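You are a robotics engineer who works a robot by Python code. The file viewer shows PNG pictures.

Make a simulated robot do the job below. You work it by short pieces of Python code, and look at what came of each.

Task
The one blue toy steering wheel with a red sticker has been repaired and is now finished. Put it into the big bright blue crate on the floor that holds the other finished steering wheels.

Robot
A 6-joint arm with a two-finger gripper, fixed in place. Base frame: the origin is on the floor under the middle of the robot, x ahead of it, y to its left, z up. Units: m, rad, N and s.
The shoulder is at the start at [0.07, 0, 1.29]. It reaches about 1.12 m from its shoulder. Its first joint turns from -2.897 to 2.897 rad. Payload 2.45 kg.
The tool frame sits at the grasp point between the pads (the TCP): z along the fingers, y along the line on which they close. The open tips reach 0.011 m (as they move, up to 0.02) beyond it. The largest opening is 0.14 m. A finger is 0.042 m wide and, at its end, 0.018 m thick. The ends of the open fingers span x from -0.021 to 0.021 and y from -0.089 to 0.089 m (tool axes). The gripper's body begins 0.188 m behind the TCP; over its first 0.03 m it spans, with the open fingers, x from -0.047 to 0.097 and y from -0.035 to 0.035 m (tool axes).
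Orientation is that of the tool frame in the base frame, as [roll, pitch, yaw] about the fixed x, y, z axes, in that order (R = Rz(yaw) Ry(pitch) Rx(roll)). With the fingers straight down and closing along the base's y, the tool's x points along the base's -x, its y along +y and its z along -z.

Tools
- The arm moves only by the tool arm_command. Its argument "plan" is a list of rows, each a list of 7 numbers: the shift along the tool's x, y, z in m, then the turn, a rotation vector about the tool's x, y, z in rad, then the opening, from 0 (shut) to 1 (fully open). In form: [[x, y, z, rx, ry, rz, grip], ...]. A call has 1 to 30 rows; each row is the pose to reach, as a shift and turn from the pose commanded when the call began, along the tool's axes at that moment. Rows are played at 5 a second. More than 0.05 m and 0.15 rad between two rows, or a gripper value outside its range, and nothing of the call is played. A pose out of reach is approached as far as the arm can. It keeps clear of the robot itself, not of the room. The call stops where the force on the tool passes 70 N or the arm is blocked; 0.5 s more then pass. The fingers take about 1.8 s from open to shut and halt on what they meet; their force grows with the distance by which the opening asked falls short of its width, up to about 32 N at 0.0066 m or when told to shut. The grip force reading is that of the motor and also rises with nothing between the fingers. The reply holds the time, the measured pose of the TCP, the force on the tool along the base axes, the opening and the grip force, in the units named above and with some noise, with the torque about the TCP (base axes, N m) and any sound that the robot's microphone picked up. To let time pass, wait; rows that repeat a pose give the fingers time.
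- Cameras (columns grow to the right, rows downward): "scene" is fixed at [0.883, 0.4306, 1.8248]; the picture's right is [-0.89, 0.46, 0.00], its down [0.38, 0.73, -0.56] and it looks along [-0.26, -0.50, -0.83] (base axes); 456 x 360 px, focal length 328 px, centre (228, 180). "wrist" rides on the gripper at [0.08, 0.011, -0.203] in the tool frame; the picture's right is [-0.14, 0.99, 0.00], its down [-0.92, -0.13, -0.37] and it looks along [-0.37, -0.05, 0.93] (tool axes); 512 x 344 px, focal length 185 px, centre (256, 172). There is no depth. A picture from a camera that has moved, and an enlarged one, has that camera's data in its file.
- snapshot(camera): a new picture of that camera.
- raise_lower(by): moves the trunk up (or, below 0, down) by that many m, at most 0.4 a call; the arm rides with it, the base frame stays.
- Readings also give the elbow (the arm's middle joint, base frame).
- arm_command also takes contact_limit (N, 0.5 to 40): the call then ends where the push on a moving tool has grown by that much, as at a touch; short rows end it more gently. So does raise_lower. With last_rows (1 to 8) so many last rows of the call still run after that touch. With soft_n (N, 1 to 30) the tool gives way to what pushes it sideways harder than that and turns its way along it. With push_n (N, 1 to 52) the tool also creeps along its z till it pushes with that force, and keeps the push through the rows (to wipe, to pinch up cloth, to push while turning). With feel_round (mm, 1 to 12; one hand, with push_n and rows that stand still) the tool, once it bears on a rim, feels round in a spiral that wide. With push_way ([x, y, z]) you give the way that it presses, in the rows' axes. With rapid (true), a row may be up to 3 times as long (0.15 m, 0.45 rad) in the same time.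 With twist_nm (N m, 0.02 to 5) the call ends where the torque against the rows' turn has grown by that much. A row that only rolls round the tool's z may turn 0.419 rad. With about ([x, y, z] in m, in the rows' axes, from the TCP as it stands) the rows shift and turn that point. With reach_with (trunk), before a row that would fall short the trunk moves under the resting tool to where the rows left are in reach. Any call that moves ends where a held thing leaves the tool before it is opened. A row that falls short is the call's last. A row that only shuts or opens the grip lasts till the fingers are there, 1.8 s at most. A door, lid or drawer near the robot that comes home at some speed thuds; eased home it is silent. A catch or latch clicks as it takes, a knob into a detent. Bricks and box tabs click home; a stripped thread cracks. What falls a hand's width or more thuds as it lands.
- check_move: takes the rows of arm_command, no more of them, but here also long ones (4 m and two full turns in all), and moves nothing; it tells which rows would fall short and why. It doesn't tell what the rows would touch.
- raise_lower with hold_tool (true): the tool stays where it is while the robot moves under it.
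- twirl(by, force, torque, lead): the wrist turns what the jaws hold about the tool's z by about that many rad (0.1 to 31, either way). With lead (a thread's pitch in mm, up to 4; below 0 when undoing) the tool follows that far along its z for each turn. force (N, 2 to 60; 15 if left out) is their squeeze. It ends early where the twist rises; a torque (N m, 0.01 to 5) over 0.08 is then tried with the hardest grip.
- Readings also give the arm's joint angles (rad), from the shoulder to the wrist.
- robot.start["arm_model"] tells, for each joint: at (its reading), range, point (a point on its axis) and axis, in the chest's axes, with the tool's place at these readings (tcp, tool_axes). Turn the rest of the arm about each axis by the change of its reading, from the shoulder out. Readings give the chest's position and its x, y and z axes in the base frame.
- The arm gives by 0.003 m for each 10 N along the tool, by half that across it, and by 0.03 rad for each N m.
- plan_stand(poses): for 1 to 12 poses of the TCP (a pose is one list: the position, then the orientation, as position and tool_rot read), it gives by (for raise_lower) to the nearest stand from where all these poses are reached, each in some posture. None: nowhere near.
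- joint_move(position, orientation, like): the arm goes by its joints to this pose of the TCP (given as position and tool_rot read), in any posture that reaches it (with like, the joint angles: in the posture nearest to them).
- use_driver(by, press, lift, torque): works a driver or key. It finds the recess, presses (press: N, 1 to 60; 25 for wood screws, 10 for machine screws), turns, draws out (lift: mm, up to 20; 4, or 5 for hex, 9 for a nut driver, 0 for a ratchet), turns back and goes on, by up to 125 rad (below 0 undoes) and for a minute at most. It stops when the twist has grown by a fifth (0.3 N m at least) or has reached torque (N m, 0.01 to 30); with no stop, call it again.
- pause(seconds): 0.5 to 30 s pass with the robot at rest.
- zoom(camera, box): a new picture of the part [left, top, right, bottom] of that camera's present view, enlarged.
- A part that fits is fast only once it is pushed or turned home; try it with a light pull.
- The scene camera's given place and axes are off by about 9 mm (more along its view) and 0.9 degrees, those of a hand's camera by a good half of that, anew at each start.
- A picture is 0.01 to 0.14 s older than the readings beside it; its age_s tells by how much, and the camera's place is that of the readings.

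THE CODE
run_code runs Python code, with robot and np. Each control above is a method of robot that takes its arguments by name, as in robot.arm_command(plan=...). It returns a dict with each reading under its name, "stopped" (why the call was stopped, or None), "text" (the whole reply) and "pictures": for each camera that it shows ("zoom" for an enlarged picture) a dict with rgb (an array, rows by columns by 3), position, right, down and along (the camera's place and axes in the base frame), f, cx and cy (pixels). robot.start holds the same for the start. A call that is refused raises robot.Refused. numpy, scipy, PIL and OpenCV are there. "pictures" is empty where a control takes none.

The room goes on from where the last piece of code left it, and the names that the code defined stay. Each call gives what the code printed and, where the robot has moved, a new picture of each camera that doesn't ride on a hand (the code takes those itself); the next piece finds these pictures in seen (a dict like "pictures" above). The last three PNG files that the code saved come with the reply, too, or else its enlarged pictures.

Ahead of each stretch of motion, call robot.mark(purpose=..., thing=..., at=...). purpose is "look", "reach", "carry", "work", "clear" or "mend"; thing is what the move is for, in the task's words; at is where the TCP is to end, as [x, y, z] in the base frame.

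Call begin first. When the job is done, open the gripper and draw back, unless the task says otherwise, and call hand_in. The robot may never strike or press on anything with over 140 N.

Request:
begin()

```text
The code runs in /workdir/runs/start0.
time_s: 0.0
position: [0.1106, -0.5287, 1.0152]
tool_rot: [-3.141, 0.0, 3.141]
wrist_force: [1.0, 0.0, 0.0]
wrist_torque: [0.01, 0.04, 0.0]
opening: 0.1399
gripper_force: 0.0
joint angles: [1.494, 0.586, 0.0, 1.894, 0.0, 0.661, -1.494]
elbow: [0.0892, -0.2641, 1.6135]
trunk travel left (down, up): [-0.1, 0.13]
chest position: [0.0397, 0.0007, 1.2911]
chest axes: [[1.0, 0.0002, 0.0], [-0.0002, 1.0, 0.0], [0.0, 0.0, 1.0]]
at 0 s; pictures: scene
```

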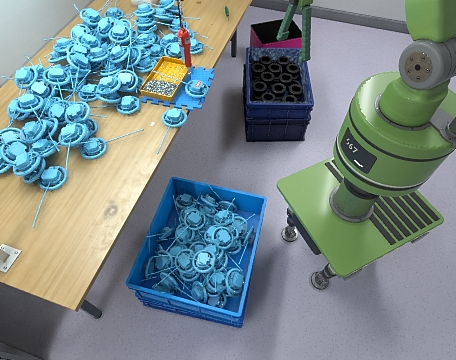

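```python
print(robot.start.keys())
print(robot.start['text'] if 'text' in robot.start else '')
for k,v in robot.start.items():
    if k not in('pictures','text'): print(k,v)
from PIL import Image
def save(p,name):
    Image.fromarray(p['rgb']).save(name)
    print(name,p['rgb'].shape,{k:v for k,v in p.items() if k!='rgb'})
r=robot.zoom(camera='scene',box=[140,50,230,140]); save(r['pictures']['zoom'],'z1.png')
r=robot.snapshot(camera='wrist'); save(r['pictures']['wrist'],'w1.png')
r=robot.zoom(camera='scene',box=[0,0,230,200]); save(r['pictures']['zoom'],'z2.png')
```

```text
dict_keys(['stopped', 'text', 'time_s', 'position', 'tool_rot', 'wrist_force', 'wrist_torque', 'opening', 'gripper_force', 'joint angles', 'elbow', 'trunk travel left (down, up)', 'chest position', 'chest axes', 'pictures', 'arm_model'])
time_s: 0.0
position: [0.1106, -0.5287, 1.0152]
tool_rot: [-3.141, 0.0, 3.141]
wrist_force: [1.0, 0.0, 0.0]
wrist_torque: [0.01, 0.04, 0.0]
opening: 0.1399
gripper_force: 0.0
joint angles: [1.494, 0.586, 0.0, 1.894, 0.0, 0.661, -1.494]
elbow: [0.0892, -0.2641, 1.6135]
trunk travel left (down, up): [-0.1, 0.13]
chest position: [0.0397, 0.0007, 1.2911]
chest axes: [[1.0, 0.0002, 0.0], [-0.0002, 1.0, 0.0], [0.0, 0.0, 1.0]]
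stopped None
time_s 0.0
position [0.1106, -0.5287, 1.0152]
tool_rot [-3.141, 0.0, 3.141]
wrist_force [1.0, 0.0, 0.0]
wrist_torque [0.01, 0.04, 0.0]
opening 0.1399
gripper_force 0.0
joint angles [1.494, 0.586, 0.0, 1.894, 0.0, 0.661, -1.494]
elbow [0.0892, -0.2641, 1.6135]
trunk travel left (down, up) [-0.1, 0.13]
chest position [0.0397, 0.0007, 1.2911]
chest axes [[1.0, 0.0002, 0.0], [-0.0002, 1.0, 0.0], [0.0, 0.0, 1.0]]
arm_model {'at': [1.49418, 0.58643, 0.0, 1.89455, 0.0, 0.66061, -1.49453], 'range': [[-2.86234, 2.86234], [-1.46608, 2.05949], [0.0, 0.0], [0.03491, 2.56563], [-2.86234, 2.86234], [-2.00713, 2.00713], [-3.00197, 3.00197]], 'point': [[0.03, 0.0, -0.175], [0.03, 0.0, 0.0], [0.0353, -0.0689, 0.104], [0.0502, -0.2628, 0.3243], [0.0583, -0.3695, 0.2519], [0.0706, -0.5293, 0.0457], [0.0706, -0.5293, -0.0243]], 'axis': [[0.0, 0.0, -1.0], [0.9971, 0.0765, 0.0], [0.0, 0.0, 0.0], [0.9971, 0.0765, 0.0], [0.0469, -0.6119, -0.7895], [0.9971, 0.0765, 0.0], [0.0, -0.0001, -1.0]], 'slides': [False, False, False, False, False, False, False], 'tcp': [0.0706, -0.5293, -0.2743], 'tool_axes': [[-1.0, -0.0003, 0.0], [-0.0003, 1.0, -0.0001], [0.0, -0.0001, -1.0]]}
z1.png (360, 456, 3) {'position': array([0.883 , 0.4306, 1.8248]), 'right': array([-0.8861,  0.4636,  0.    ]), 'down': array([ 0.3836,  0.7333, -0.5614]), 'along': array([-0.2602, -0.4974, -0.8276]), 'f': 1313.6, 'cx': 400.0, 'cy': 520.0, 'age_s': 0.078}
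w1.png (344, 512, 3) {'position': array([ 0.0308, -0.5181,  1.2199]), 'right': array([1.364e-01, 9.907e-01, 5.000e-04]), 'down': array([ 0.9211, -0.127 ,  0.368 ]), 'along': array([ 0.3646, -0.0497, -0.9298]), 'f': 185.0, 'cx': 256.0, 'cy': 172.0, 'age_s': 0.025}
z2.png (360, 456, 3) {'position': array([0.883 , 0.4306, 1.8248]), 'right': array([-0.8861,  0.4636,  0.    ]), 'down': array([ 0.3836,  0.7333, -0.5614]), 'along': array([-0.2602, -0.4974, -0.8276]), 'f': 591.1, 'cx': 410.4, 'cy': 324.0, 'age_s': 0.078}
at 0 s; pictures: z1.png, w1.png, z2.png
```

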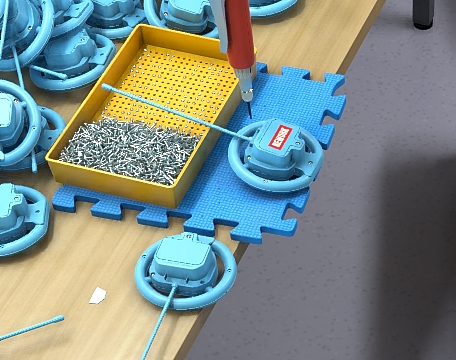

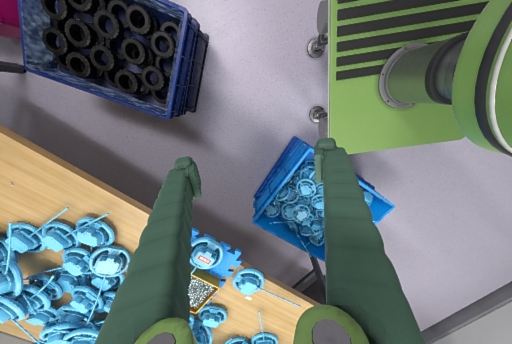

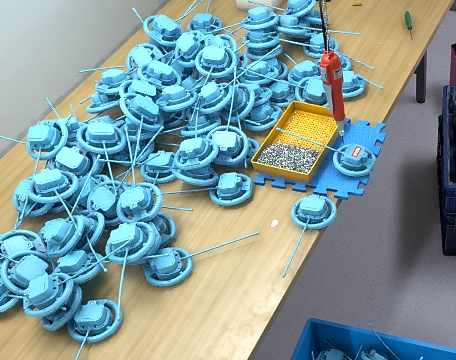

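```python
P={}
r=robot.zoom(camera='scene',box=[168,62,220,110]); P['a']=r['pictures']['zoom']; save(P['a'],'z1.png')
r=robot.zoom(camera='wrist',box=[176,222,276,302]); P['b']=r['pictures']['zoom']; save(P['b'],'z2.png')
r=robot.zoom(camera='scene',box=[120,0,240,110]); P['c']=r['pictures']['zoom']; save(P['c'],'z3.png')
```

```text
z1.png (360, 456, 3) {'position': array([0.883 , 0.4306, 1.8248]), 'right': array([-0.8861,  0.4636,  0.    ]), 'down': array([ 0.3836,  0.7333, -0.5614]), 'along': array([-0.2602, -0.4974, -0.8276]), 'f': 2463.0, 'cx': 483.0, 'cy': 885.0, 'age_s': 0.078}
z2.png (344, 512, 3) {'position': array([ 0.0308, -0.5181,  1.2199]), 'right': array([1.364e-01, 9.907e-01, 5.000e-04]), 'down': array([ 0.9211, -0.127 ,  0.368 ]), 'along': array([ 0.3646, -0.0497, -0.9298]), 'f': 795.4, 'cx': 385.0, 'cy': -215.0, 'age_s': 0.025}
z3.png (360, 456, 3) {'position': array([0.883 , 0.4306, 1.8248]), 'right': array([-0.8861,  0.4636,  0.    ]), 'down': array([ 0.3836,  0.7333, -0.5614]), 'along': array([-0.2602, -0.4974, -0.8276]), 'f': 1074.7, 'cx': 385.1, 'cy': 589.1, 'age_s': 0.078}
at 0 s; pictures: z1.png, z2.png, z3.png
```

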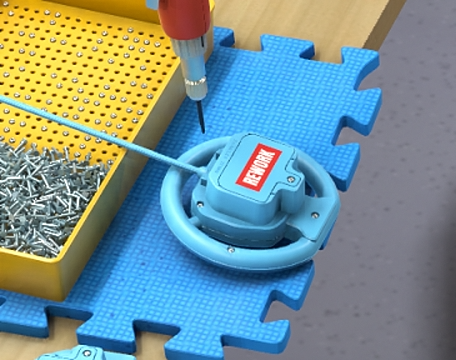

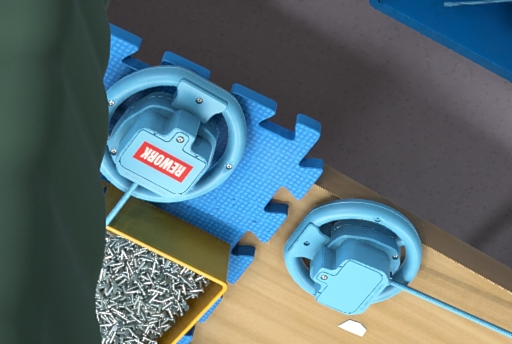

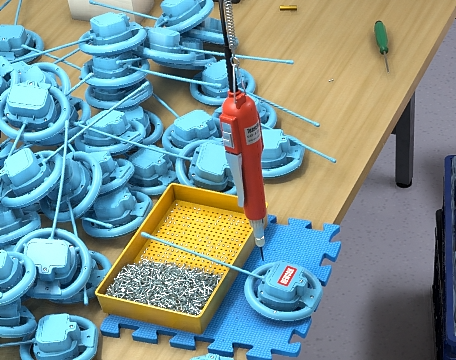

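```python
def ray(p,u,v):
    d=np.array(p['along'])+np.array(p['right'])*(u-p['cx'])/p['f']+np.array(p['down'])*(v-p['cy'])/p['f']
    return np.array(p['position'],float),d/np.linalg.norm(d)
def tri(*obs):
    A=np.zeros((3,3));b=np.zeros(3);rs=[]
    for p,u,v in obs:
        o,d=ray(p,u,v);M=np.eye(3)-np.outer(d,d);A+=M;b+=M@o;rs.append((o,M))
    x=np.linalg.solve(A,b)
    return x.round(4),[round(float(np.linalg.norm(M@(x-o))),4) for o,M in rs]
def onz(p,u,v,z):
    o,d=ray(p,u,v);return (o+d*(z-o[2])/d[2]).round(4)
def proj(p,x):
    d=np.array(x)-p['position'];z=d@p['along']
    return np.array([p['cx']+p['f']*(d@p['right'])/z,p['cy']+p['f']*(d@p['down'])/z])
for n,a,b in [('sticker',(258,167),(163,162)),('screwcover',(291,180),(180,139)),('spoke screw',(315,215),(199,100)),('rim screw',(231,250),(229,166)),('ant root',(203,173),(135,187)),('tray corner',(60,262),(226,287))]:
    print(n,tri((P['a'],*a),(P['b'],*b)))
S=robot.start['pictures']['scene']
r=robot.zoom(camera='scene',box=[115,165,285,335]); P['d']=r['pictures']['zoom']; save(P['d'],'z1.png')
r=robot.zoom(camera='wrist',box=[240,125,410,275]); P['e']=r['pictures']['zoom']; save(P['e'],'z2.png')
r=robot.zoom(camera='wrist',box=[130,200,290,344]); P['f']=r['pictures']['zoom']; save(P['f'],'z3.png')
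```

```text
sticker (array([ 0.4392, -0.7231,  0.8124]), [0.0033, 0.0033])
screwcover (array([ 0.4244, -0.7084,  0.8082]), [0.004, 0.004])
spoke screw (array([ 0.4145, -0.6983,  0.7843]), [0.0042, 0.0042])
rim screw (array([ 0.4752, -0.69  ,  0.7867]), [0.0035, 0.0035])
ant root (array([ 0.4672, -0.7505,  0.8017]), [0.0062, 0.0062])
tray corner (array([ 0.5773, -0.7113,  0.8021]), [0.0031, 0.0031])
z1.png (360, 456, 3) {'position': array([0.883 , 0.4306, 1.8248]), 'right': array([-0.8861,  0.4636,  0.    ]), 'down': array([ 0.3836,  0.7333, -0.5614]), 'along': array([-0.2602, -0.4974, -0.8276]), 'f': 695.4, 'cx': 287.3, 'cy': 31.8, 'age_s': 0.078}
z2.png (344, 512, 3) {'position': array([ 0.0308, -0.5181,  1.2199]), 'right': array([1.364e-01, 9.907e-01, 5.000e-04]), 'down': array([ 0.9211, -0.127 ,  0.368 ]), 'along': array([ 0.3646, -0.0497, -0.9298]), 'f': 424.2, 'cx': 97.8, 'cy': 107.8, 'age_s': 0.025}
z3.png (344, 512, 3) {'position': array([ 0.0308, -0.5181,  1.2199]), 'right': array([1.364e-01, 9.907e-01, 5.000e-04]), 'down': array([ 0.9211, -0.127 ,  0.368 ]), 'along': array([ 0.3646, -0.0497, -0.9298]), 'f': 441.9, 'cx': 365.9, 'cy': -66.9, 'age_s': 0.025}
at 0 s; pictures: z1.png, z2.png, z3.png
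```

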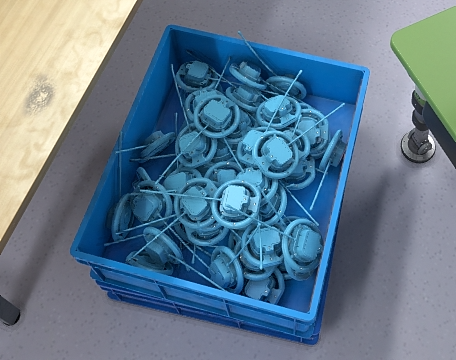

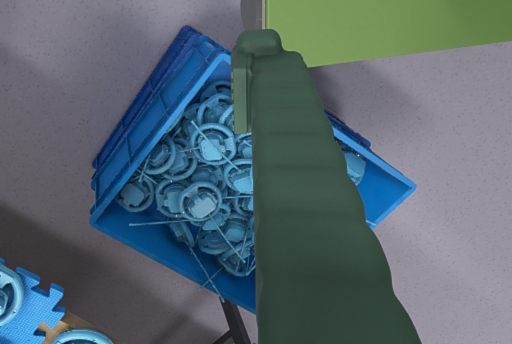

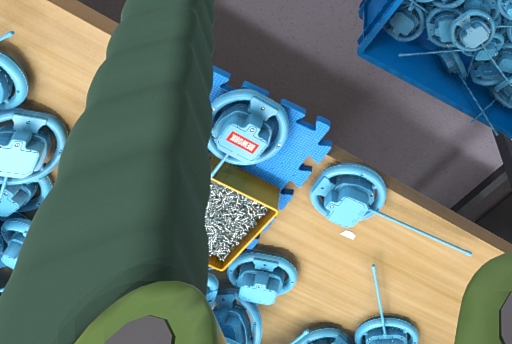

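```python
for n,a,b in [('A',(168,25),(90,222)),('B',(369,68),(226,52)),('C',(313,322),(416,186))]:
    print(n,tri((P['d'],*a),(P['e'],*b)))
for z in (0.4,0.45,0.5):
    print(z,[onz(P['d'],*a,z) for a in [(168,25),(369,68),(313,322),(70,252)]])
print('antenna tip', [onz(P['c'],142,234,z) for z in (0.8,0.82,0.84)])
print('antenna root', onz(P['a'],203,173,0.803))
print('bit tip', [onz(P['a'],203,132,z) for z in (0.8,0.82,0.85,0.88,0.9,0.95,1.0)])
print('wheel rim', [onz(P['a'],*a,0.785) for a in [(160,195),(340,205),(255,270),(250,135)]])
print('other', tri((P['f'],350,211),(S,173.5,114.5)))
r=robot.zoom(camera='scene',box=[150,0,226,60]); P['g']=r['pictures']['zoom']; save(P['g'],'z1.png')
r=robot.zoom(camera='wrist',box=[60,200,230,344]); P['h']=r['pictures']['zoom']; save(P['h'],'z2.png')
r=robot.zoom(camera='scene',box=[160,190,260,290]); P['i']=r['pictures']['zoom']; save(P['i'],'z3.png')
```

```text
A (array([ 0.6802, -0.627 ,  0.3359]), [0.0003, 0.0003])
B (array([ 0.2863, -0.2752,  0.3349]), [0.0028, 0.0028])
C (array([0.6954, 0.1829, 0.3195]), [0.0011, 0.0011])
0.4 [array([ 0.689 , -0.5817,  0.4   ]), array([ 0.3104, -0.2425,  0.4   ]), array([0.7047, 0.1968, 0.4   ]), array([ 1.0788, -0.1505,  0.4   ])]
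0.45 [array([ 0.6958, -0.5462,  0.45  ]), array([ 0.3305, -0.2188,  0.45  ]), array([0.711, 0.205, 0.45 ]), array([ 1.0719, -0.1301,  0.45  ])]
0.5 [array([ 0.7026, -0.5107,  0.5   ]), array([ 0.3506, -0.1952,  0.5   ]), array([0.7172, 0.2132, 0.5   ]), array([ 1.0651, -0.1098,  0.5   ])]
antenna tip [array([ 0.5853, -0.9173,  0.8   ]), array([ 0.5911, -0.891 ,  0.82  ]), array([ 0.5969, -0.8647,  0.84  ])]
antenna root [ 0.4678 -0.7398  0.803 ]
bit tip [array([ 0.4507, -0.7791,  0.8   ]), array([ 0.4591, -0.7554,  0.82  ]), array([ 0.4717, -0.72  ,  0.85  ]), array([ 0.4844, -0.6846,  0.88  ]), array([ 0.4928, -0.661 ,  0.9   ]), array([ 0.5139, -0.602 ,  0.95  ]), array([ 0.535, -0.543,  1.   ])]
wheel rim [array([ 0.4929, -0.7539,  0.785 ]), array([ 0.3966, -0.6929,  0.785 ]), array([ 0.4686, -0.6636,  0.785 ]), array([ 0.4187, -0.7801,  0.785 ])]
other (array([ 0.6086, -0.6178,  0.7875]), [0.003, 0.003])
z1.png (360, 456, 3) {'position': array([0.883 , 0.4306, 1.8248]), 'right': array([-0.8861,  0.4636,  0.    ]), 'down': array([ 0.3836,  0.7333, -0.5614]), 'along': array([-0.2602, -0.4974, -0.8276]), 'f': 1970.4, 'cx': 468.0, 'cy': 1080.0, 'age_s': 0.078}
z2.png (344, 512, 3) {'position': array([ 0.0308, -0.5181,  1.2199]), 'right': array([1.364e-01, 9.907e-01, 5.000e-04]), 'down': array([ 0.9211, -0.127 ,  0.368 ]), 'along': array([ 0.3646, -0.0497, -0.9298]), 'f': 441.9, 'cx': 521.2, 'cy': -66.9, 'age_s': 0.025}
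z3.png (360, 456, 3) {'position': array([0.883 , 0.4306, 1.8248]), 'right': array([-0.8861,  0.4636,  0.    ]), 'down': array([ 0.3836,  0.7333, -0.5614]), 'along': array([-0.2602, -0.4974, -0.8276]), 'f': 1182.2, 'cx': 292.8, 'cy': -36.0, 'age_s': 0.078}
at 0 s; pictures: z1.png, z2.png, z3.png
```

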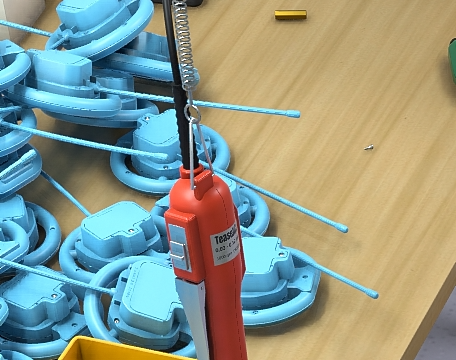

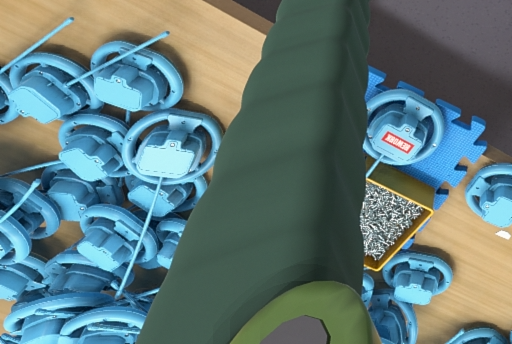

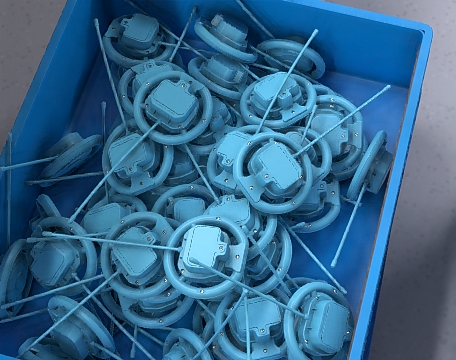

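```python
from PIL import ImageDraw
from scipy.spatial.transform import Rotation as Rot
W0=robot.snapshot(camera='wrist')['pictures']['wrist']
im=Image.fromarray(W0['rgb']).resize((1024,688),Image.LANCZOS);dr=ImageDraw.Draw(im)
for z,c in zip((0.78,0.80,0.82,0.84,0.86,0.9),('red','orange','yellow','lime','cyan','magenta')):
    t=onz(P['a'],203,132,z)
    a=proj(W0,t)*2;b=proj(W0,t+[0,0,0.25])*2
    dr.line([tuple(a),tuple(b)],fill=c,width=1)
    o,d=ray(P['g'],197,172)
    s=((t[:2]-o[:2])@d[:2])/(d[:2]@d[:2]); print(z,t,'top',(o+s*d).round(3))
im.save('z1.png')
def Rof(yaw_a,tilt):
    # a: horizontal direction towards which the fingers lean
    a=np.array([np.cos(yaw_a),np.sin(yaw_a),0]);z=a*np.sin(tilt)+np.array([0,0,-1])*np.cos(tilt)
    y=np.array([-a[1],a[0],0]);x=np.cross(y,z)
    return np.column_stack([x,y,z])
def eul(R): return Rot.from_matrix(R).as_euler('xyz').round(4).tolist()
Rg=Rof(np.radians(-51),np.radians(25));print(Rg)
print(robot.plan_stand(poses=[[0.445,-0.723,0.795]+eul(Rg),[0.40,-0.667,0.955]+eul(Rg)])['text'])
for pos in ([0.55,-0.25,0.28],[0.55,-0.25,0.22],[0.62,-0.2,0.28],[0.48,-0.27,0.2],[0.69,-0.22,0.3]):
  for tl in (25,):
    print(pos,tl,robot.plan_stand(poses=[pos+eul(Rof(np.radians(-20),np.radians(tl)))])['text'])
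```

```text
0.78 [ 0.4422 -0.8027  0.78  ] top [ 0.45  -0.805  1.043]
0.8 [ 0.4507 -0.7791  0.8   ] top [ 0.458 -0.782  1.058]
0.82 [ 0.4591 -0.7554  0.82  ] top [ 0.466 -0.758  1.073]
0.84 [ 0.4675 -0.7318  0.84  ] top [ 0.475 -0.734  1.088]
0.86 [ 0.476  -0.7082  0.86  ] top [ 0.483 -0.711  1.103]
0.9 [ 0.4928 -0.661   0.9   ] top [ 0.5   -0.663  1.133]
[[-0.57035797  0.77714596  0.26596229]
 [ 0.70433344  0.62932039 -0.32843608]
 [-0.42261826  0.         -0.90630779]]
by: -0.1
[0.55, -0.25, 0.28] 25 by: None
[0.55, -0.25, 0.22] 25 by: None
[0.62, -0.2, 0.28] 25 by: None
[0.48, -0.27, 0.2] 25 by: None
[0.69, -0.22, 0.3] 25 by: None
at 0 s; pictures: scene, z1.png
```

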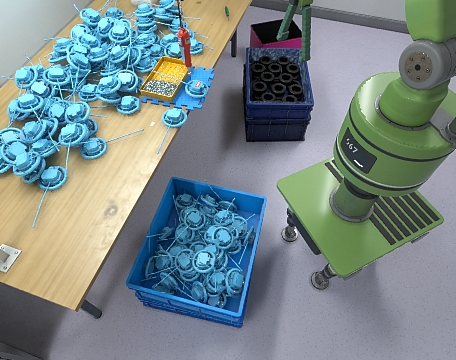

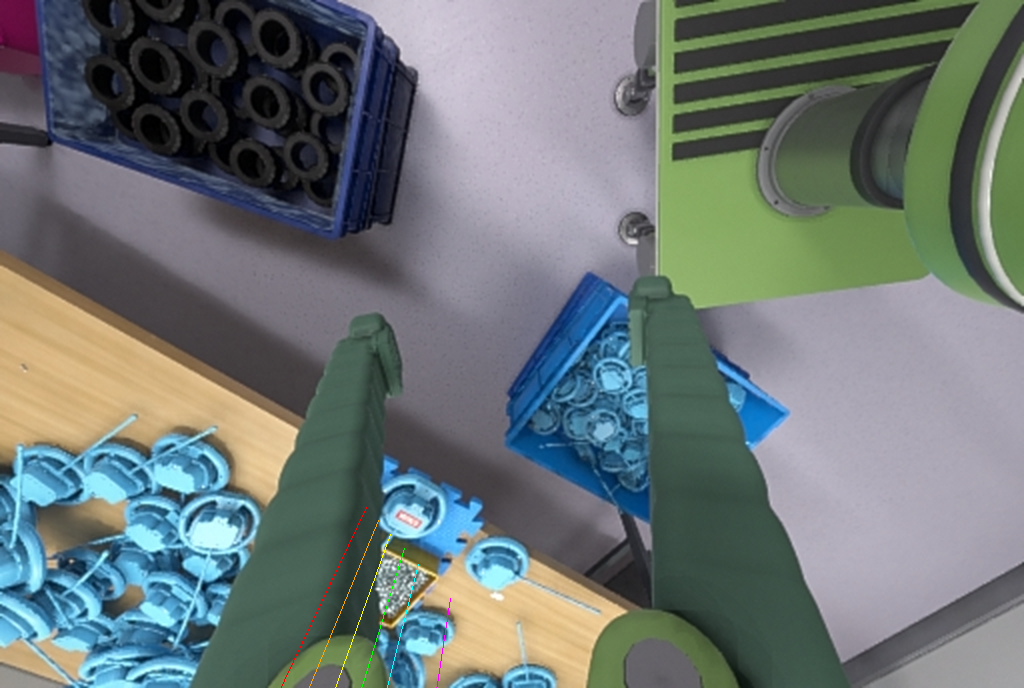

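```python
r=robot.zoom(camera='wrist',box=[262,160,342,240]); P['j']=r['pictures']['zoom']
def big(p,name,s=2):
    Image.fromarray(p['rgb']).resize((p['rgb'].shape[1]*s,p['rgb'].shape[0]*s),Image.LANCZOS).save(name)
big(P['j'],'z1.png'); big(P['i'],'z2.png')
for pos in ([0.45,-0.25],[0.5,-0.2],[0.55,-0.25],[0.62,-0.2],[0.69,-0.22]):
  for tl in (0,10,20,30):
    ya=np.arctan2(pos[1],pos[0]-0.07)
    ok=None
    for z in np.arange(0.24,0.5,0.01):
        t=robot.plan_stand(poses=[pos+[float(z)]+eul(Rof(ya,np.radians(tl)))])
        if t['by'] is not None: ok=(round(z,2),t['by']);break
    print(pos,tl,ok)
```

```text
[0.45, -0.25] 0 (np.float64(0.27), -0.1)
[0.45, -0.25] 10 (np.float64(0.26), -0.1)
[0.45, -0.25] 20 (np.float64(0.28), -0.1)
[0.45, -0.25] 30 (np.float64(0.4), -0.1)
[0.5, -0.2] 0 (np.float64(0.28), -0.1)
[0.5, -0.2] 10 (np.float64(0.27), -0.1)
[0.5, -0.2] 20 (np.float64(0.28), -0.1)
[0.5, -0.2] 30 (np.float64(0.3), -0.1)
[0.55, -0.25] 0 (np.float64(0.34), -0.1)
[0.55, -0.25] 10 (np.float64(0.29), -0.1)
[0.55, -0.25] 20 (np.float64(0.28), -0.1)
[0.55, -0.25] 30 (np.float64(0.3), -0.1)
[0.62, -0.2] 0 (np.float64(0.38), -0.1)
[0.62, -0.2] 10 (np.float64(0.33), -0.1)
[0.62, -0.2] 20 (np.float64(0.3), -0.1)
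[0.62, -0.2] 30 (np.float64(0.31), -0.1)
[0.69, -0.22] 0 (np.float64(0.49), -0.1)
[0.69, -0.22] 10 (np.float64(0.41), -0.1)
[0.69, -0.22] 20 (np.float64(0.36), -0.1)
[0.69, -0.22] 30 (np.float64(0.34), -0.1)
at 0 s; pictures: scene, z1.png, z2.png
```

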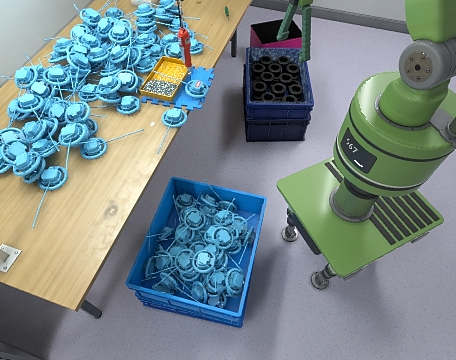

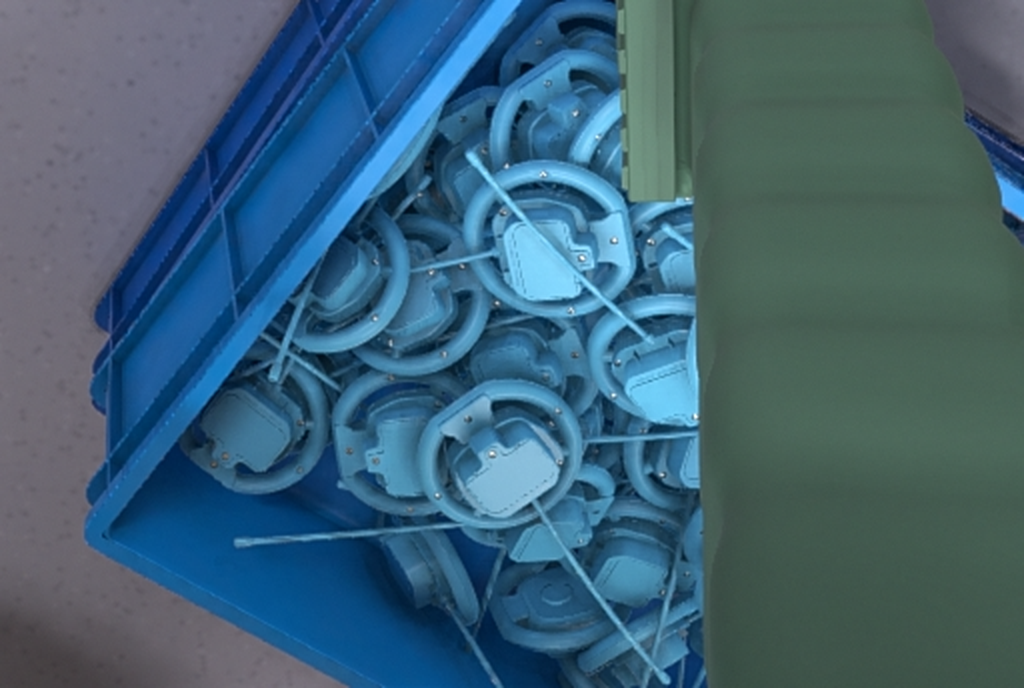

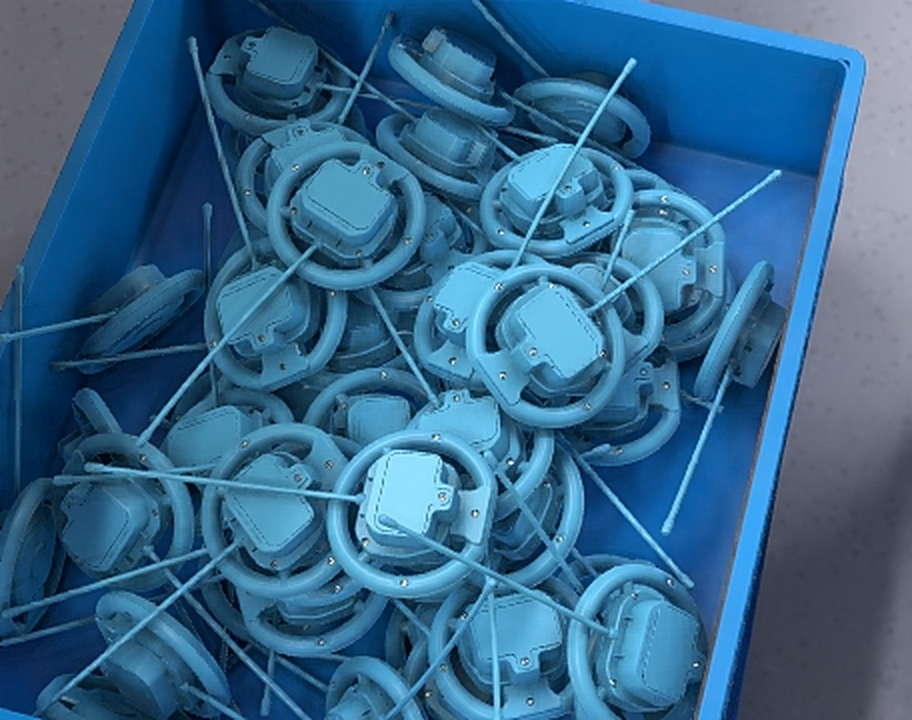

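```python
for n,a,b in [('w1',(366,171),(492,454)),('w2 spoke',(597,234),(614,241)),('w0',(250,42),(226,457)),('w2 ant of w3',(632,63),(471,156)),('w1 ant',(143,443),(665,680))]:
    print(n,tri((P['i'],a[0]/2,a[1]/2),(P['j'],b[0]/2,b[1]/2)))
# depth from apparent diameter
x1=tri((P['i'],183,85.5),(P['j'],246,227))[0]
D=159/2/P['i']['f']*((x1-P['i']['position'])@P['i']['along']+0.02);print('D',D)
for n,u,v,w in [('w1',345,215,159),('w2',557,198,153),('w4',548,345,162),('w5',412,514,169),('w6',280,508,158),('w7',275,315,144),('w8',505,650,155),('w9',652,260,150)]:
    p=P['i'];dep=D*p['f']/(w/2);o,d=ray(p,u/2,v/2);print(n,(o+d*dep/(d@p['along'])).round(3))
cur={'p':np.array(robot.start['position']),'R':Rot.from_euler('xyz',robot.start['tool_rot']).as_matrix()}
def rel(p,R,g,base=None):
    b=base or cur
    return list(b['R'].T@(np.array(p)-b['p']))+list(Rot.from_matrix(b['R'].T@R).as_rotvec())+[float(g)]
G=np.array([0.443,-0.722,0.797])
Rg=Rof(np.radians(-51),np.radians(22))
pre=G-0.13*Rg[:,2];print(pre)
print(robot.check_move(plan=[rel(pre,Rg,0.7),rel(G,Rg,0.7)])['text'])
```

```text
w1 (array([ 0.6521, -0.3535,  0.3375]), [0.0031, 0.0031])
w2 spoke (array([ 0.5243, -0.2558,  0.2974]), [0.0092, 0.0092])
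w0 (array([ 0.6738, -0.5276,  0.276 ]), [0.0017, 0.0017])
w2 ant of w3 (array([ 0.4409, -0.3518,  0.3269]), [0.0055, 0.0055])
w1 ant (array([ 0.8669, -0.2408,  0.3255]), [0.0016, 0.0016])
D 0.11438672771104717
w1 [ 0.673 -0.344  0.301]
w2 [ 0.519 -0.311  0.249]
w4 [ 0.585 -0.196  0.278]
w5 [ 0.723 -0.129  0.278]
w6 [ 0.795 -0.215  0.173]
w7 [ 0.731 -0.393  0.098]
w8 [ 0.686 -0.074  0.082]
w9 [ 0.466 -0.257  0.191]
[ 0.41235282 -0.68415388  0.9175339 ]
every row is in reach
at 0 s; pictures: scene
```

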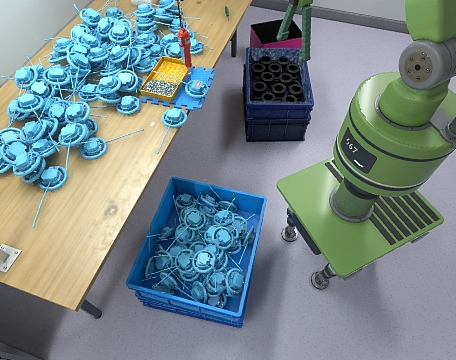

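```python
from scipy.spatial.transform import Slerp
cur['g']=1.0
def rows_to(way,g=None,vs=0.042,va=0.125,nmin=2):
    # way: list of (p,R); smooth path through them with eased ends
    ps=[cur['p']]+[np.array(w[0],float) for w in way];Rs=[cur['R']]+[w[1] for w in way]
    L=[max(np.linalg.norm(ps[i+1]-ps[i])/vs,Rot.from_matrix(Rs[i].T@Rs[i+1]).magnitude()/va,1e-6) for i in range(len(way))]
    s=np.r_[0,np.cumsum(L)];n=max(nmin,int(np.ceil(s[-1]+1.6)))
    w=np.ones(n)
    if n>=4: w[0]=w[-1]=0.4;w[1]=w[-2]=0.8
    t=np.cumsum(w)/w.sum()*s[-1];t[-1]=s[-1]
    sl=Slerp(s,Rot.from_matrix(np.array(Rs)))
    if len(ps)>2:
        from scipy.interpolate import PchipInterpolator
        f=PchipInterpolator(s,np.array(ps))
    else: f=lambda x: ps[0]+(ps[1]-ps[0])*x/s[-1]
    g1=cur['g'] if g is None else g
    return [rel(f(x),sl(x).as_matrix(),cur['g']+(g1-cur['g'])*x/s[-1]) for x in t]
def go(way,g=None,vs=0.042,va=0.125,**kw):
    rows=rows_to(way,g,vs,va)
    r=robot.arm_command(plan=rows,**kw)
    if r['stopped'] is None:
        cur['p']=np.array(way[-1][0],float);cur['R']=way[-1][1]
    else:
        cur['p']=np.array(r['position']);cur['R']=Rot.from_euler('xyz',r['tool_rot']).as_matrix()
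    if g is not None: cur['g']=g
    print(r['text']);return r
pre=G-0.14*Rg[:,2]
robot.mark(purpose='reach',thing='blue toy steering wheel with the red sticker',at=G.tolist())
r=go([(pre,Rg)],g=0.65)
W1=robot.snapshot(camera='wrist')['pictures']['wrist'];big(W1,'z1.png')
print({k:v for k,v in W1.items() if k!='rgb'},proj(W1,G))
```

```text
time_s: 2.5
position: [0.41, -0.6817, 0.9274]
tool_rot: [-3.14, 0.379, 2.253]
wrist_force: [0.3, -1.6, -0.2]
wrist_torque: [0.03, 0.03, 0.01]
opening: 0.0908
gripper_force: 0.0
joint angles: [1.147, 0.976, 0.0, 1.459, 0.274, 0.351, -0.499]
elbow: [0.2196, -0.3348, 1.4873]
joints allow a turn about the tool's z of: [3.491, -2.443]
trunk travel left (down, up): [-0.1, 0.13]
chest position: [0.0397, 0.0009, 1.2911]
chest axes: [[1.0, 0.0, 0.0], [0.0, 1.0, -0.0002], [0.0, 0.0002, 1.0]]
{'position': array([ 0.3253, -0.5582,  1.0854]), 'right': array([0.8495, 0.5253, 0.0497]), 'down': array([ 0.3543, -0.6377,  0.6839]), 'along': array([ 0.391 , -0.5634, -0.7278]), 'f': 185.0, 'cx': 256.0, 'cy': 172.0, 'age_s': 0.023} [255.79201236 144.86103695]
at 2 s; pictures: scene, z1.png
```

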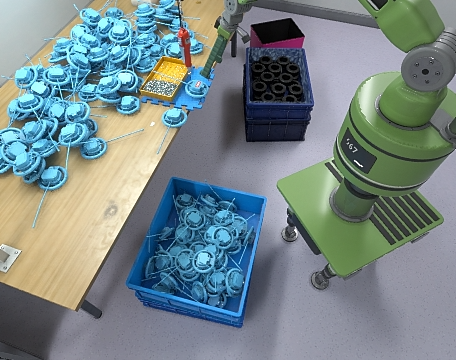

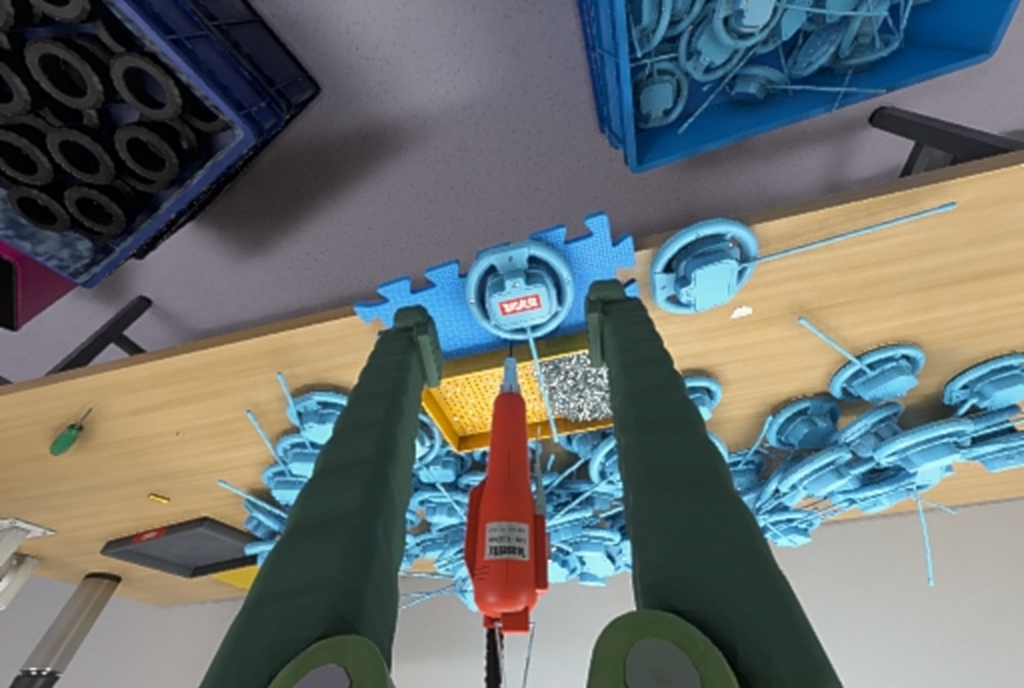

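```python
r=robot.zoom(camera='wrist',box=[212,110,308,196]); P['k']=r['pictures']['zoom'];big(P['k'],'z1.png')
r=robot.zoom(camera='scene',box=[165,55,235,110]); P['l']=r['pictures']['zoom'];big(P['l'],'z2.png')
big(P['b'],'z3.png')
```

```text
at 2 s; pictures: z1.png, z2.png, z3.png
```

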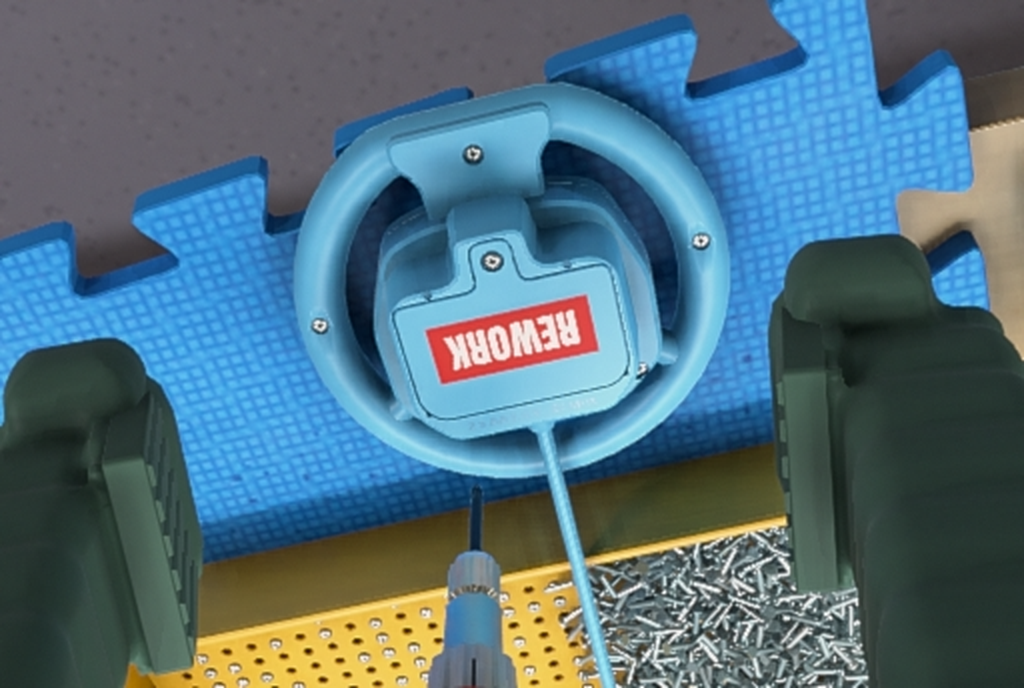

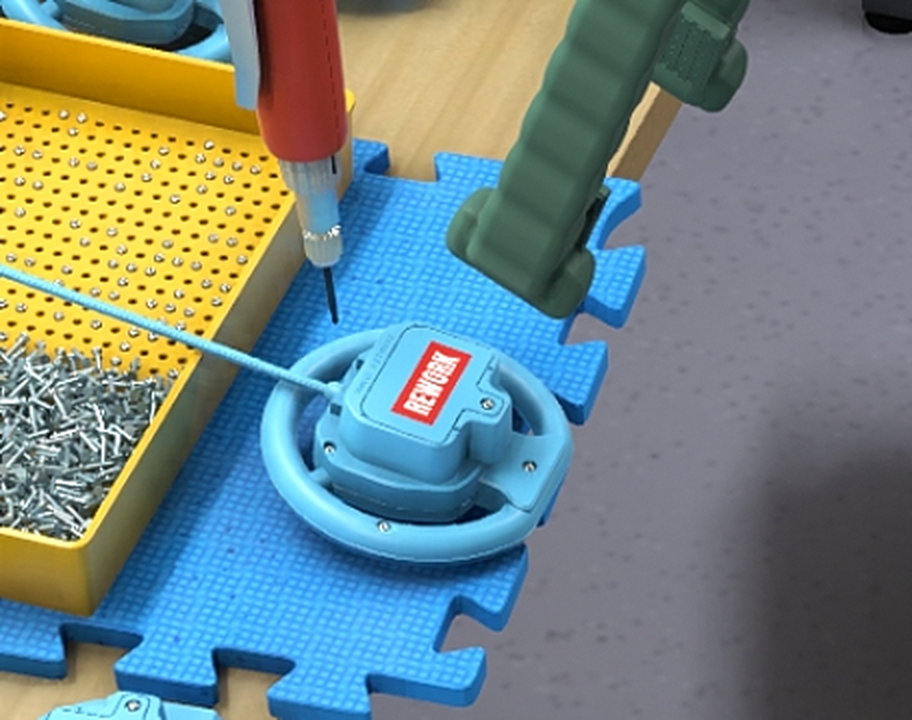

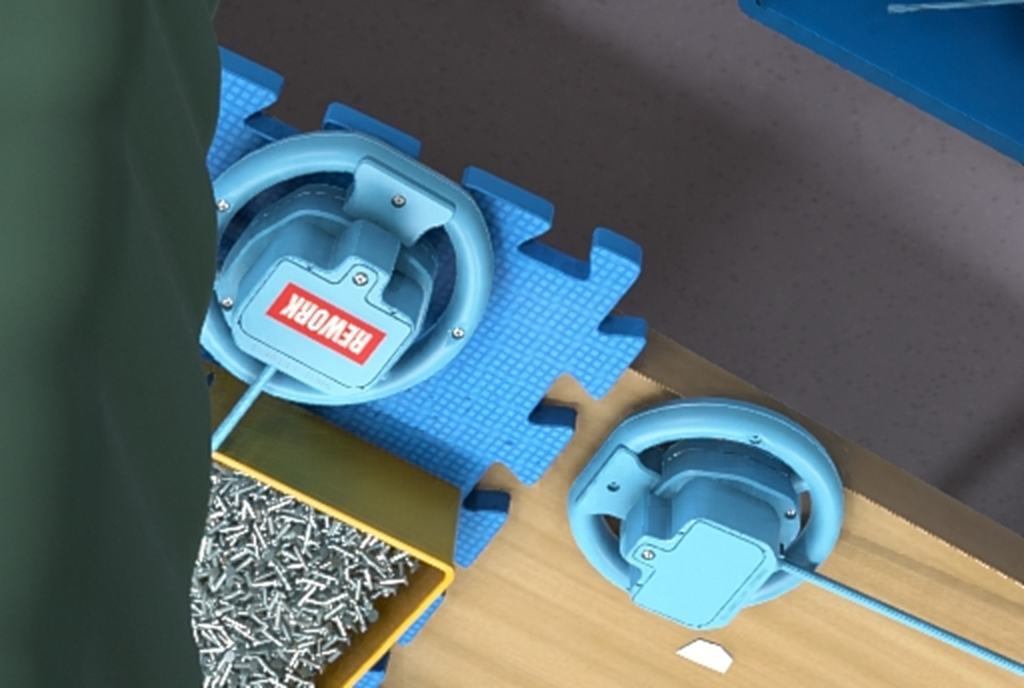

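```python
from scipy.optimize import least_squares
F={'cover':dict(k=(491,261),l=(487,404),b=(361,279)),
'spoke':dict(k=(473,154),l=(530,467),b=(399,201)),
'rimR':dict(k=(701,241),l=(384,526),b=(458,333)),
'rimL':dict(k=(320,326),b=(223,206)),
'sTL':dict(k=(426,330),b=(288,283),l=(472,353)),
'sTR':dict(k=(587,294),b=(386,335),l=(432,427)),
'sBR':dict(k=(599,349),b=(365,366),l=(390,412)),
'sBL':dict(k=(440,385),b=(266,314),l=(432,341)),
'hubscr':dict(k=(643,370),l=(329,450)),
'bit':dict(k=(477,487),l=(335,322)),
'anttip':dict(W1=(556,441),c=(284,468)),
'A':dict(W1=(633,172),d=(336,50),e=(180,444)),
'B':dict(d=(738,136),e=(452,104)),
'C':dict(d=(626,644),e=(832,372)),
'w1':dict(i=(366,171),j=(492,454)),
'w0':dict(i=(250,42),j=(226,457)),
'w1ant':dict(i=(143,443),j=(665,680)),
}
P['W1']=W1
isw={'k','b','W1','e','j','f','h'}
def adj(p,x):
    B=np.column_stack([p['right'],p['down'],p['along']]);B2=B@Rot.from_rotvec(x[3:]).as_matrix()
    q=dict(p);q['position']=p['position']+B@x[:3];q['right'],q['down'],q['along']=B2.T;return q
names=list(F)
X0=np.array([tri(*[(P[c],u/2,v/2) for c,(u,v) in F[n].items()])[0] for n in names])
def res(x):
    out=list(x[:3]/0.007)+list(x[3:6]/0.011)+list(x[6:9]/0.004)+list(x[9:12]/0.006)
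    X=x[12:].reshape(-1,3)
    for n,Xi in zip(names,X):
        for c,(u,v) in F[n].items():
            q=adj(P[c],x[6:12] if c in isw else x[:6])
            sig=max(1.0,q['f']*0.0012)
            out+=list((proj(q,Xi)-[u/2,v/2])/sig)
    return np.array(out)
sol=least_squares(res,np.r_[np.zeros(12),X0.ravel()]);x=sol.x
print(x[:12].round(4),np.sqrt(np.mean(sol.fun**2)))
X=dict(zip(names,x[12:].reshape(-1,3)))
for n,a in zip(names,X0): print(n,a,X[n].round(4))
K=adj(P['k'],x[6:12]);Lc=adj(P['l'],x[:6])
zt=np.mean([X[n][2] for n in('sTL','sTR','sBR','sBL')])
print('top corners',[onz(K,u/2,v/2,zt) for u,v in [(392,310),(612,262),(632,378),(418,425)]])
d=X['rimR']-X['rimL'];print('axis',d,np.degrees(np.arctan2(d[1],d[0])),(X['rimR']+X['rimL'])/2)
d=X['sTR']+X['sBR']-X['sTL']-X['sBL'];print(np.degrees(np.arctan2(d[1],d[0])))
print('mat',tri((K,693/2,32/2),(adj(P['b'],x[6:12]),553/2,207/2)))
```

```text
[-0.0069 -0.0016 -0.003  -0.0032 -0.0055 -0.0154 -0.0011  0.0014  0.0015
 -0.0023 -0.0025 -0.0045] 0.36308147208068514
cover [ 0.4289 -0.707   0.811 ] [ 0.442  -0.7191  0.7981]
spoke [ 0.4193 -0.6972  0.7866] [ 0.432  -0.709   0.7735]
rimR [ 0.4785 -0.6887  0.79  ] [ 0.4927 -0.6995  0.7771]
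rimL [ 0.4264 -0.7723  0.7682] [ 0.4234 -0.7703  0.7764]
sTL [ 0.424  -0.7291  0.8149] [ 0.4379 -0.7426  0.8008]
sTR [ 0.4518 -0.7028  0.8133] [ 0.4657 -0.7146  0.8005]
sBR [ 0.4622 -0.7127  0.8159] [ 0.4761 -0.7245  0.8034]
sBL [ 0.4344 -0.7393  0.8169] [ 0.4483 -0.753   0.8034]
hubscr [ 0.484  -0.7145  0.8072] [ 0.4984 -0.734   0.7872]
bit [ 0.461 -0.754  0.825] [ 0.4749 -0.7788  0.8021]
anttip [ 0.5959 -0.8682  0.8355] [ 0.6159 -0.8941  0.8168]
A [ 0.6831 -0.6263  0.3392] [ 0.6972 -0.6337  0.3205]
B [ 0.2863 -0.2752  0.3349] [ 0.2935 -0.2809  0.328 ]
C [0.6954 0.1829 0.3195] [0.7004 0.183  0.3118]
w1 [ 0.6521 -0.3535  0.3375] [ 0.6644 -0.3567  0.3266]
w0 [ 0.6738 -0.5276  0.276 ] [ 0.6888 -0.5326  0.2615]
w1ant [ 0.8669 -0.2408  0.3255] [ 0.8799 -0.2409  0.3146]
top corners [array([ 0.4277, -0.7404,  0.802 ]), array([ 0.4648, -0.7033,  0.802 ]), array([ 0.489 , -0.7288,  0.802 ]), array([ 0.4508, -0.768 ,  0.802 ])]
axis [0.06930627 0.07088616 0.00074045] 45.64566236485299 [ 0.45800572 -0.73489876  0.77673179]
45.47428996680557
mat (array([ 0.4726, -0.6663,  0.7405]), [0.0016, 0.0016])
at 2 s; pictures: none, as the robot has not moved
```

```python
pm=np.array(r0['position']) if 'r0' in globals() else np.array([0.41,-0.6817,0.9274]);Rm=Rot.from_euler('xyz',[-3.14,0.379,2.253]).as_matrix()
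def tool_on_y(p,u,v,y):
    o,d=ray(p,u,v);o=Rm.T@(o-pm);d=Rm.T@d
    return (o+d*(y-o[1])/d[1]).round(4)
for cam in (P['k'],K):
  print('left',[tool_on_y(cam,u/2,v/2,-0.0454) for u,v in [(150,388),(172,410),(203,545),(192,668),(143,455)]])
  print('right',[tool_on_y(cam,u/2,v/2,0.0454) for u,v in [(778,300),(768,325),(778,490),(797,590),(783,360)]])
r=robot.zoom(camera='wrist',box=[175,135,245,205]); P['m']=r['pictures']['zoom'];big(P['m'],'z1.png')
r=robot.zoom(camera='wrist',box=[275,125,345,195]); P['n']=r['pictures']['zoom'];big(P['n'],'z2.png')
# overlay nominal finger ends in the scene view
im=Image.fromarray(P['l']['rgb']).resize((912,720),Image.LANCZOS);dr=ImageDraw.Draw(im)
for cam,c in ((P['l'],'red'),(Lc,'yellow')):
  for sy in(1,-1):
    for z in (0,0.011):
      pts=[tuple(proj(cam,pm+Rm@np.array([xx,sy*yy,z]))*2) for xx,yy in [(-.021,.0454),(.021,.0454),(.021,.0644),(-.021,.0644),(-.021,.0454)]]
      dr.line(pts,fill=c)
im.save('z3.png')
```

```text
left [array([ 0.0216, -0.0454,  0.0069]), array([ 0.015 , -0.0454,  0.0164]), array([-0.0082, -0.0454,  0.0166]), array([-0.0188, -0.0454, -0.0054]), array([ 0.0152, -0.0454, -0.0047])]
right [array([ 0.0253,  0.0454, -0.0042]), array([0.019 , 0.0454, 0.0056]), array([-0.0073,  0.0454,  0.0068]), array([-0.0189,  0.0454, -0.0042]), array([ 0.0169,  0.0454, -0.0051])]
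left [array([ 0.0215, -0.0454,  0.    ]), array([ 0.0151, -0.0454,  0.0091]), array([-0.0074, -0.0454,  0.0096]), array([-0.0177, -0.0454, -0.0113]), array([ 0.0153, -0.0454, -0.0109])]
right [array([0.02  , 0.0454, 0.0088]), array([0.0133, 0.0454, 0.0193]), array([-0.0144,  0.0454,  0.02  ]), array([-0.0264,  0.0454,  0.0078]), array([0.0112, 0.0454, 0.0077])]
at 2 s; pictures: z1.png, z2.png, z3.png
```

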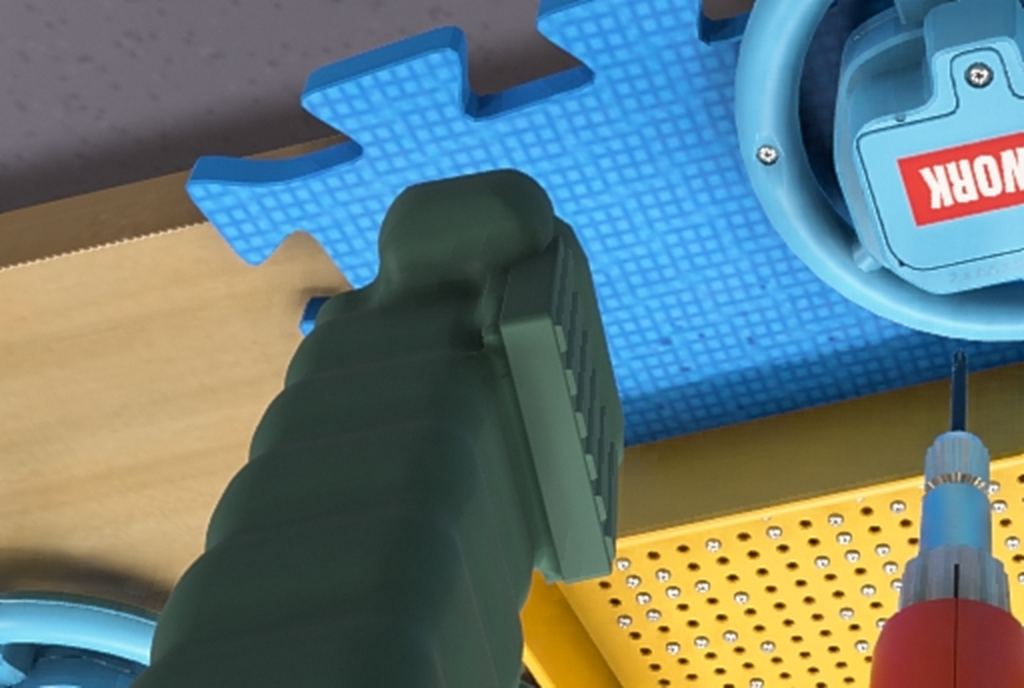

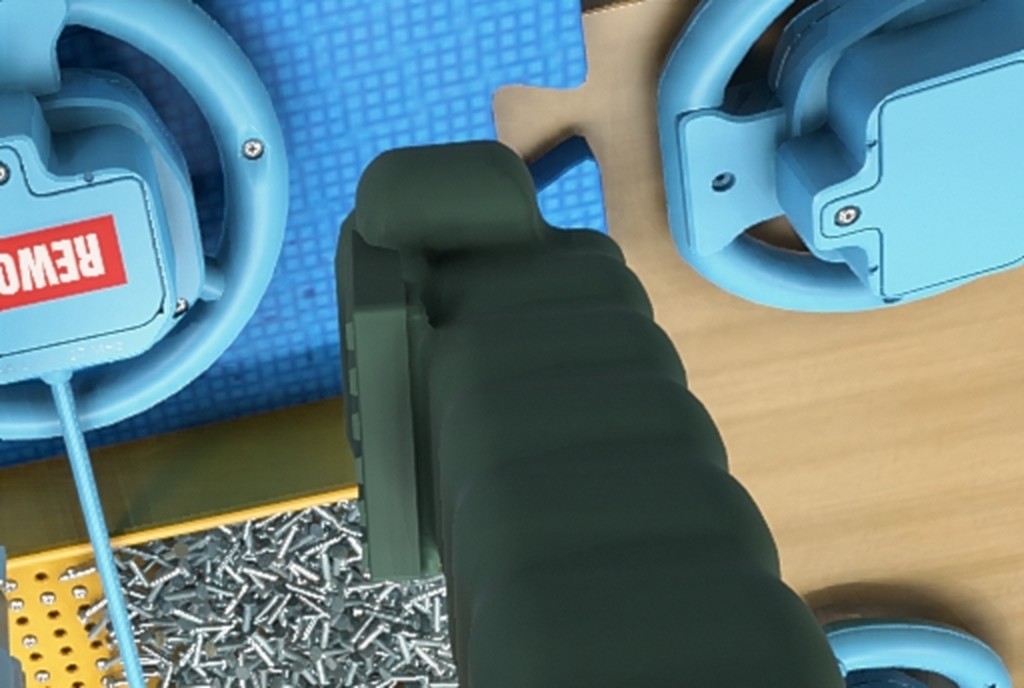

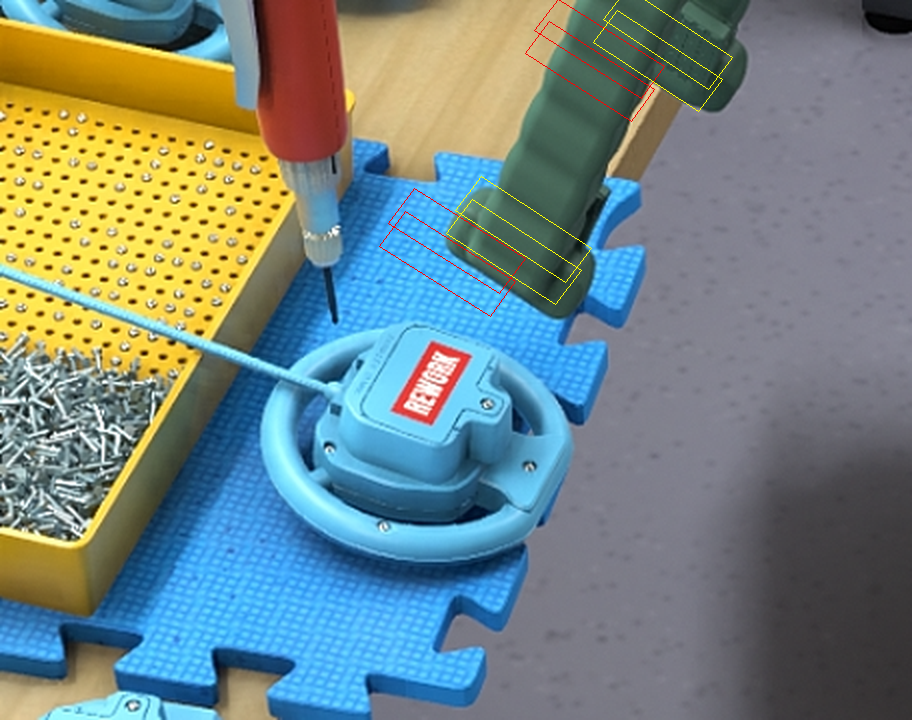

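```python
ya=np.radians(45.5-90)
av=np.array([np.cos(ya),np.sin(ya),0]);pv=np.array([-av[1],av[0],0]);up=np.array([0,0,1.])
Rg=Rof(ya,np.radians(18))
G=np.array([0.4575,-0.7355,0.802])-0.003*av
robot.mark(purpose='reach',thing='blue toy steering wheel with the red sticker',at=G.tolist())
r=go([(G-0.028*Rg[:,2],Rg)],g=0.6,vs=0.03)
r=robot.zoom(camera='wrist',box=[190,100,330,220]); P['o']=r['pictures']['zoom'];big(P['o'],'z1.png')
r=robot.zoom(camera='scene',box=[165,55,235,110]); P['p']=r['pictures']['zoom'];big(P['p'],'z2.png')
r=robot.snapshot(camera='wrist');big(r['pictures']['wrist'],'z3.png')
Ko=adj(P['o'],x[6:12])
for n in ('cover','spoke','sTL','sTR','sBR','sBL','bit'): print(n,(proj(Ko,X[n])*2).round())
```

```text
time_s: 4.2
position: [0.4493, -0.7269, 0.8301]
tool_rot: [3.141, 0.311, 2.363]
wrist_force: [1.0, -0.2, 0.3]
wrist_torque: [0.01, -0.02, 0.0]
opening: 0.0848
gripper_force: 0.1
joint angles: [1.131, 1.312, 0.0, 0.979, 0.201, 0.564, -0.508]
elbow: [0.2449, -0.3747, 1.3562]
joints allow a turn about the tool's z of: [3.491, -2.443]
trunk travel left (down, up): [-0.1, 0.13]
chest position: [0.0397, 0.0007, 1.2911]
chest axes: [[1.0, 0.0, 0.0], [0.0, 1.0, 0.0], [0.0, 0.0, 1.0]]
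cover [487. 274.]
spoke [476. 164.]
sTL [409. 341.]
sTR [582. 319.]
sBR [588. 377.]
sBL [419. 398.]
bit [445. 506.]
at 4 s; pictures: scene, z1.png, z2.png, z3.png
```

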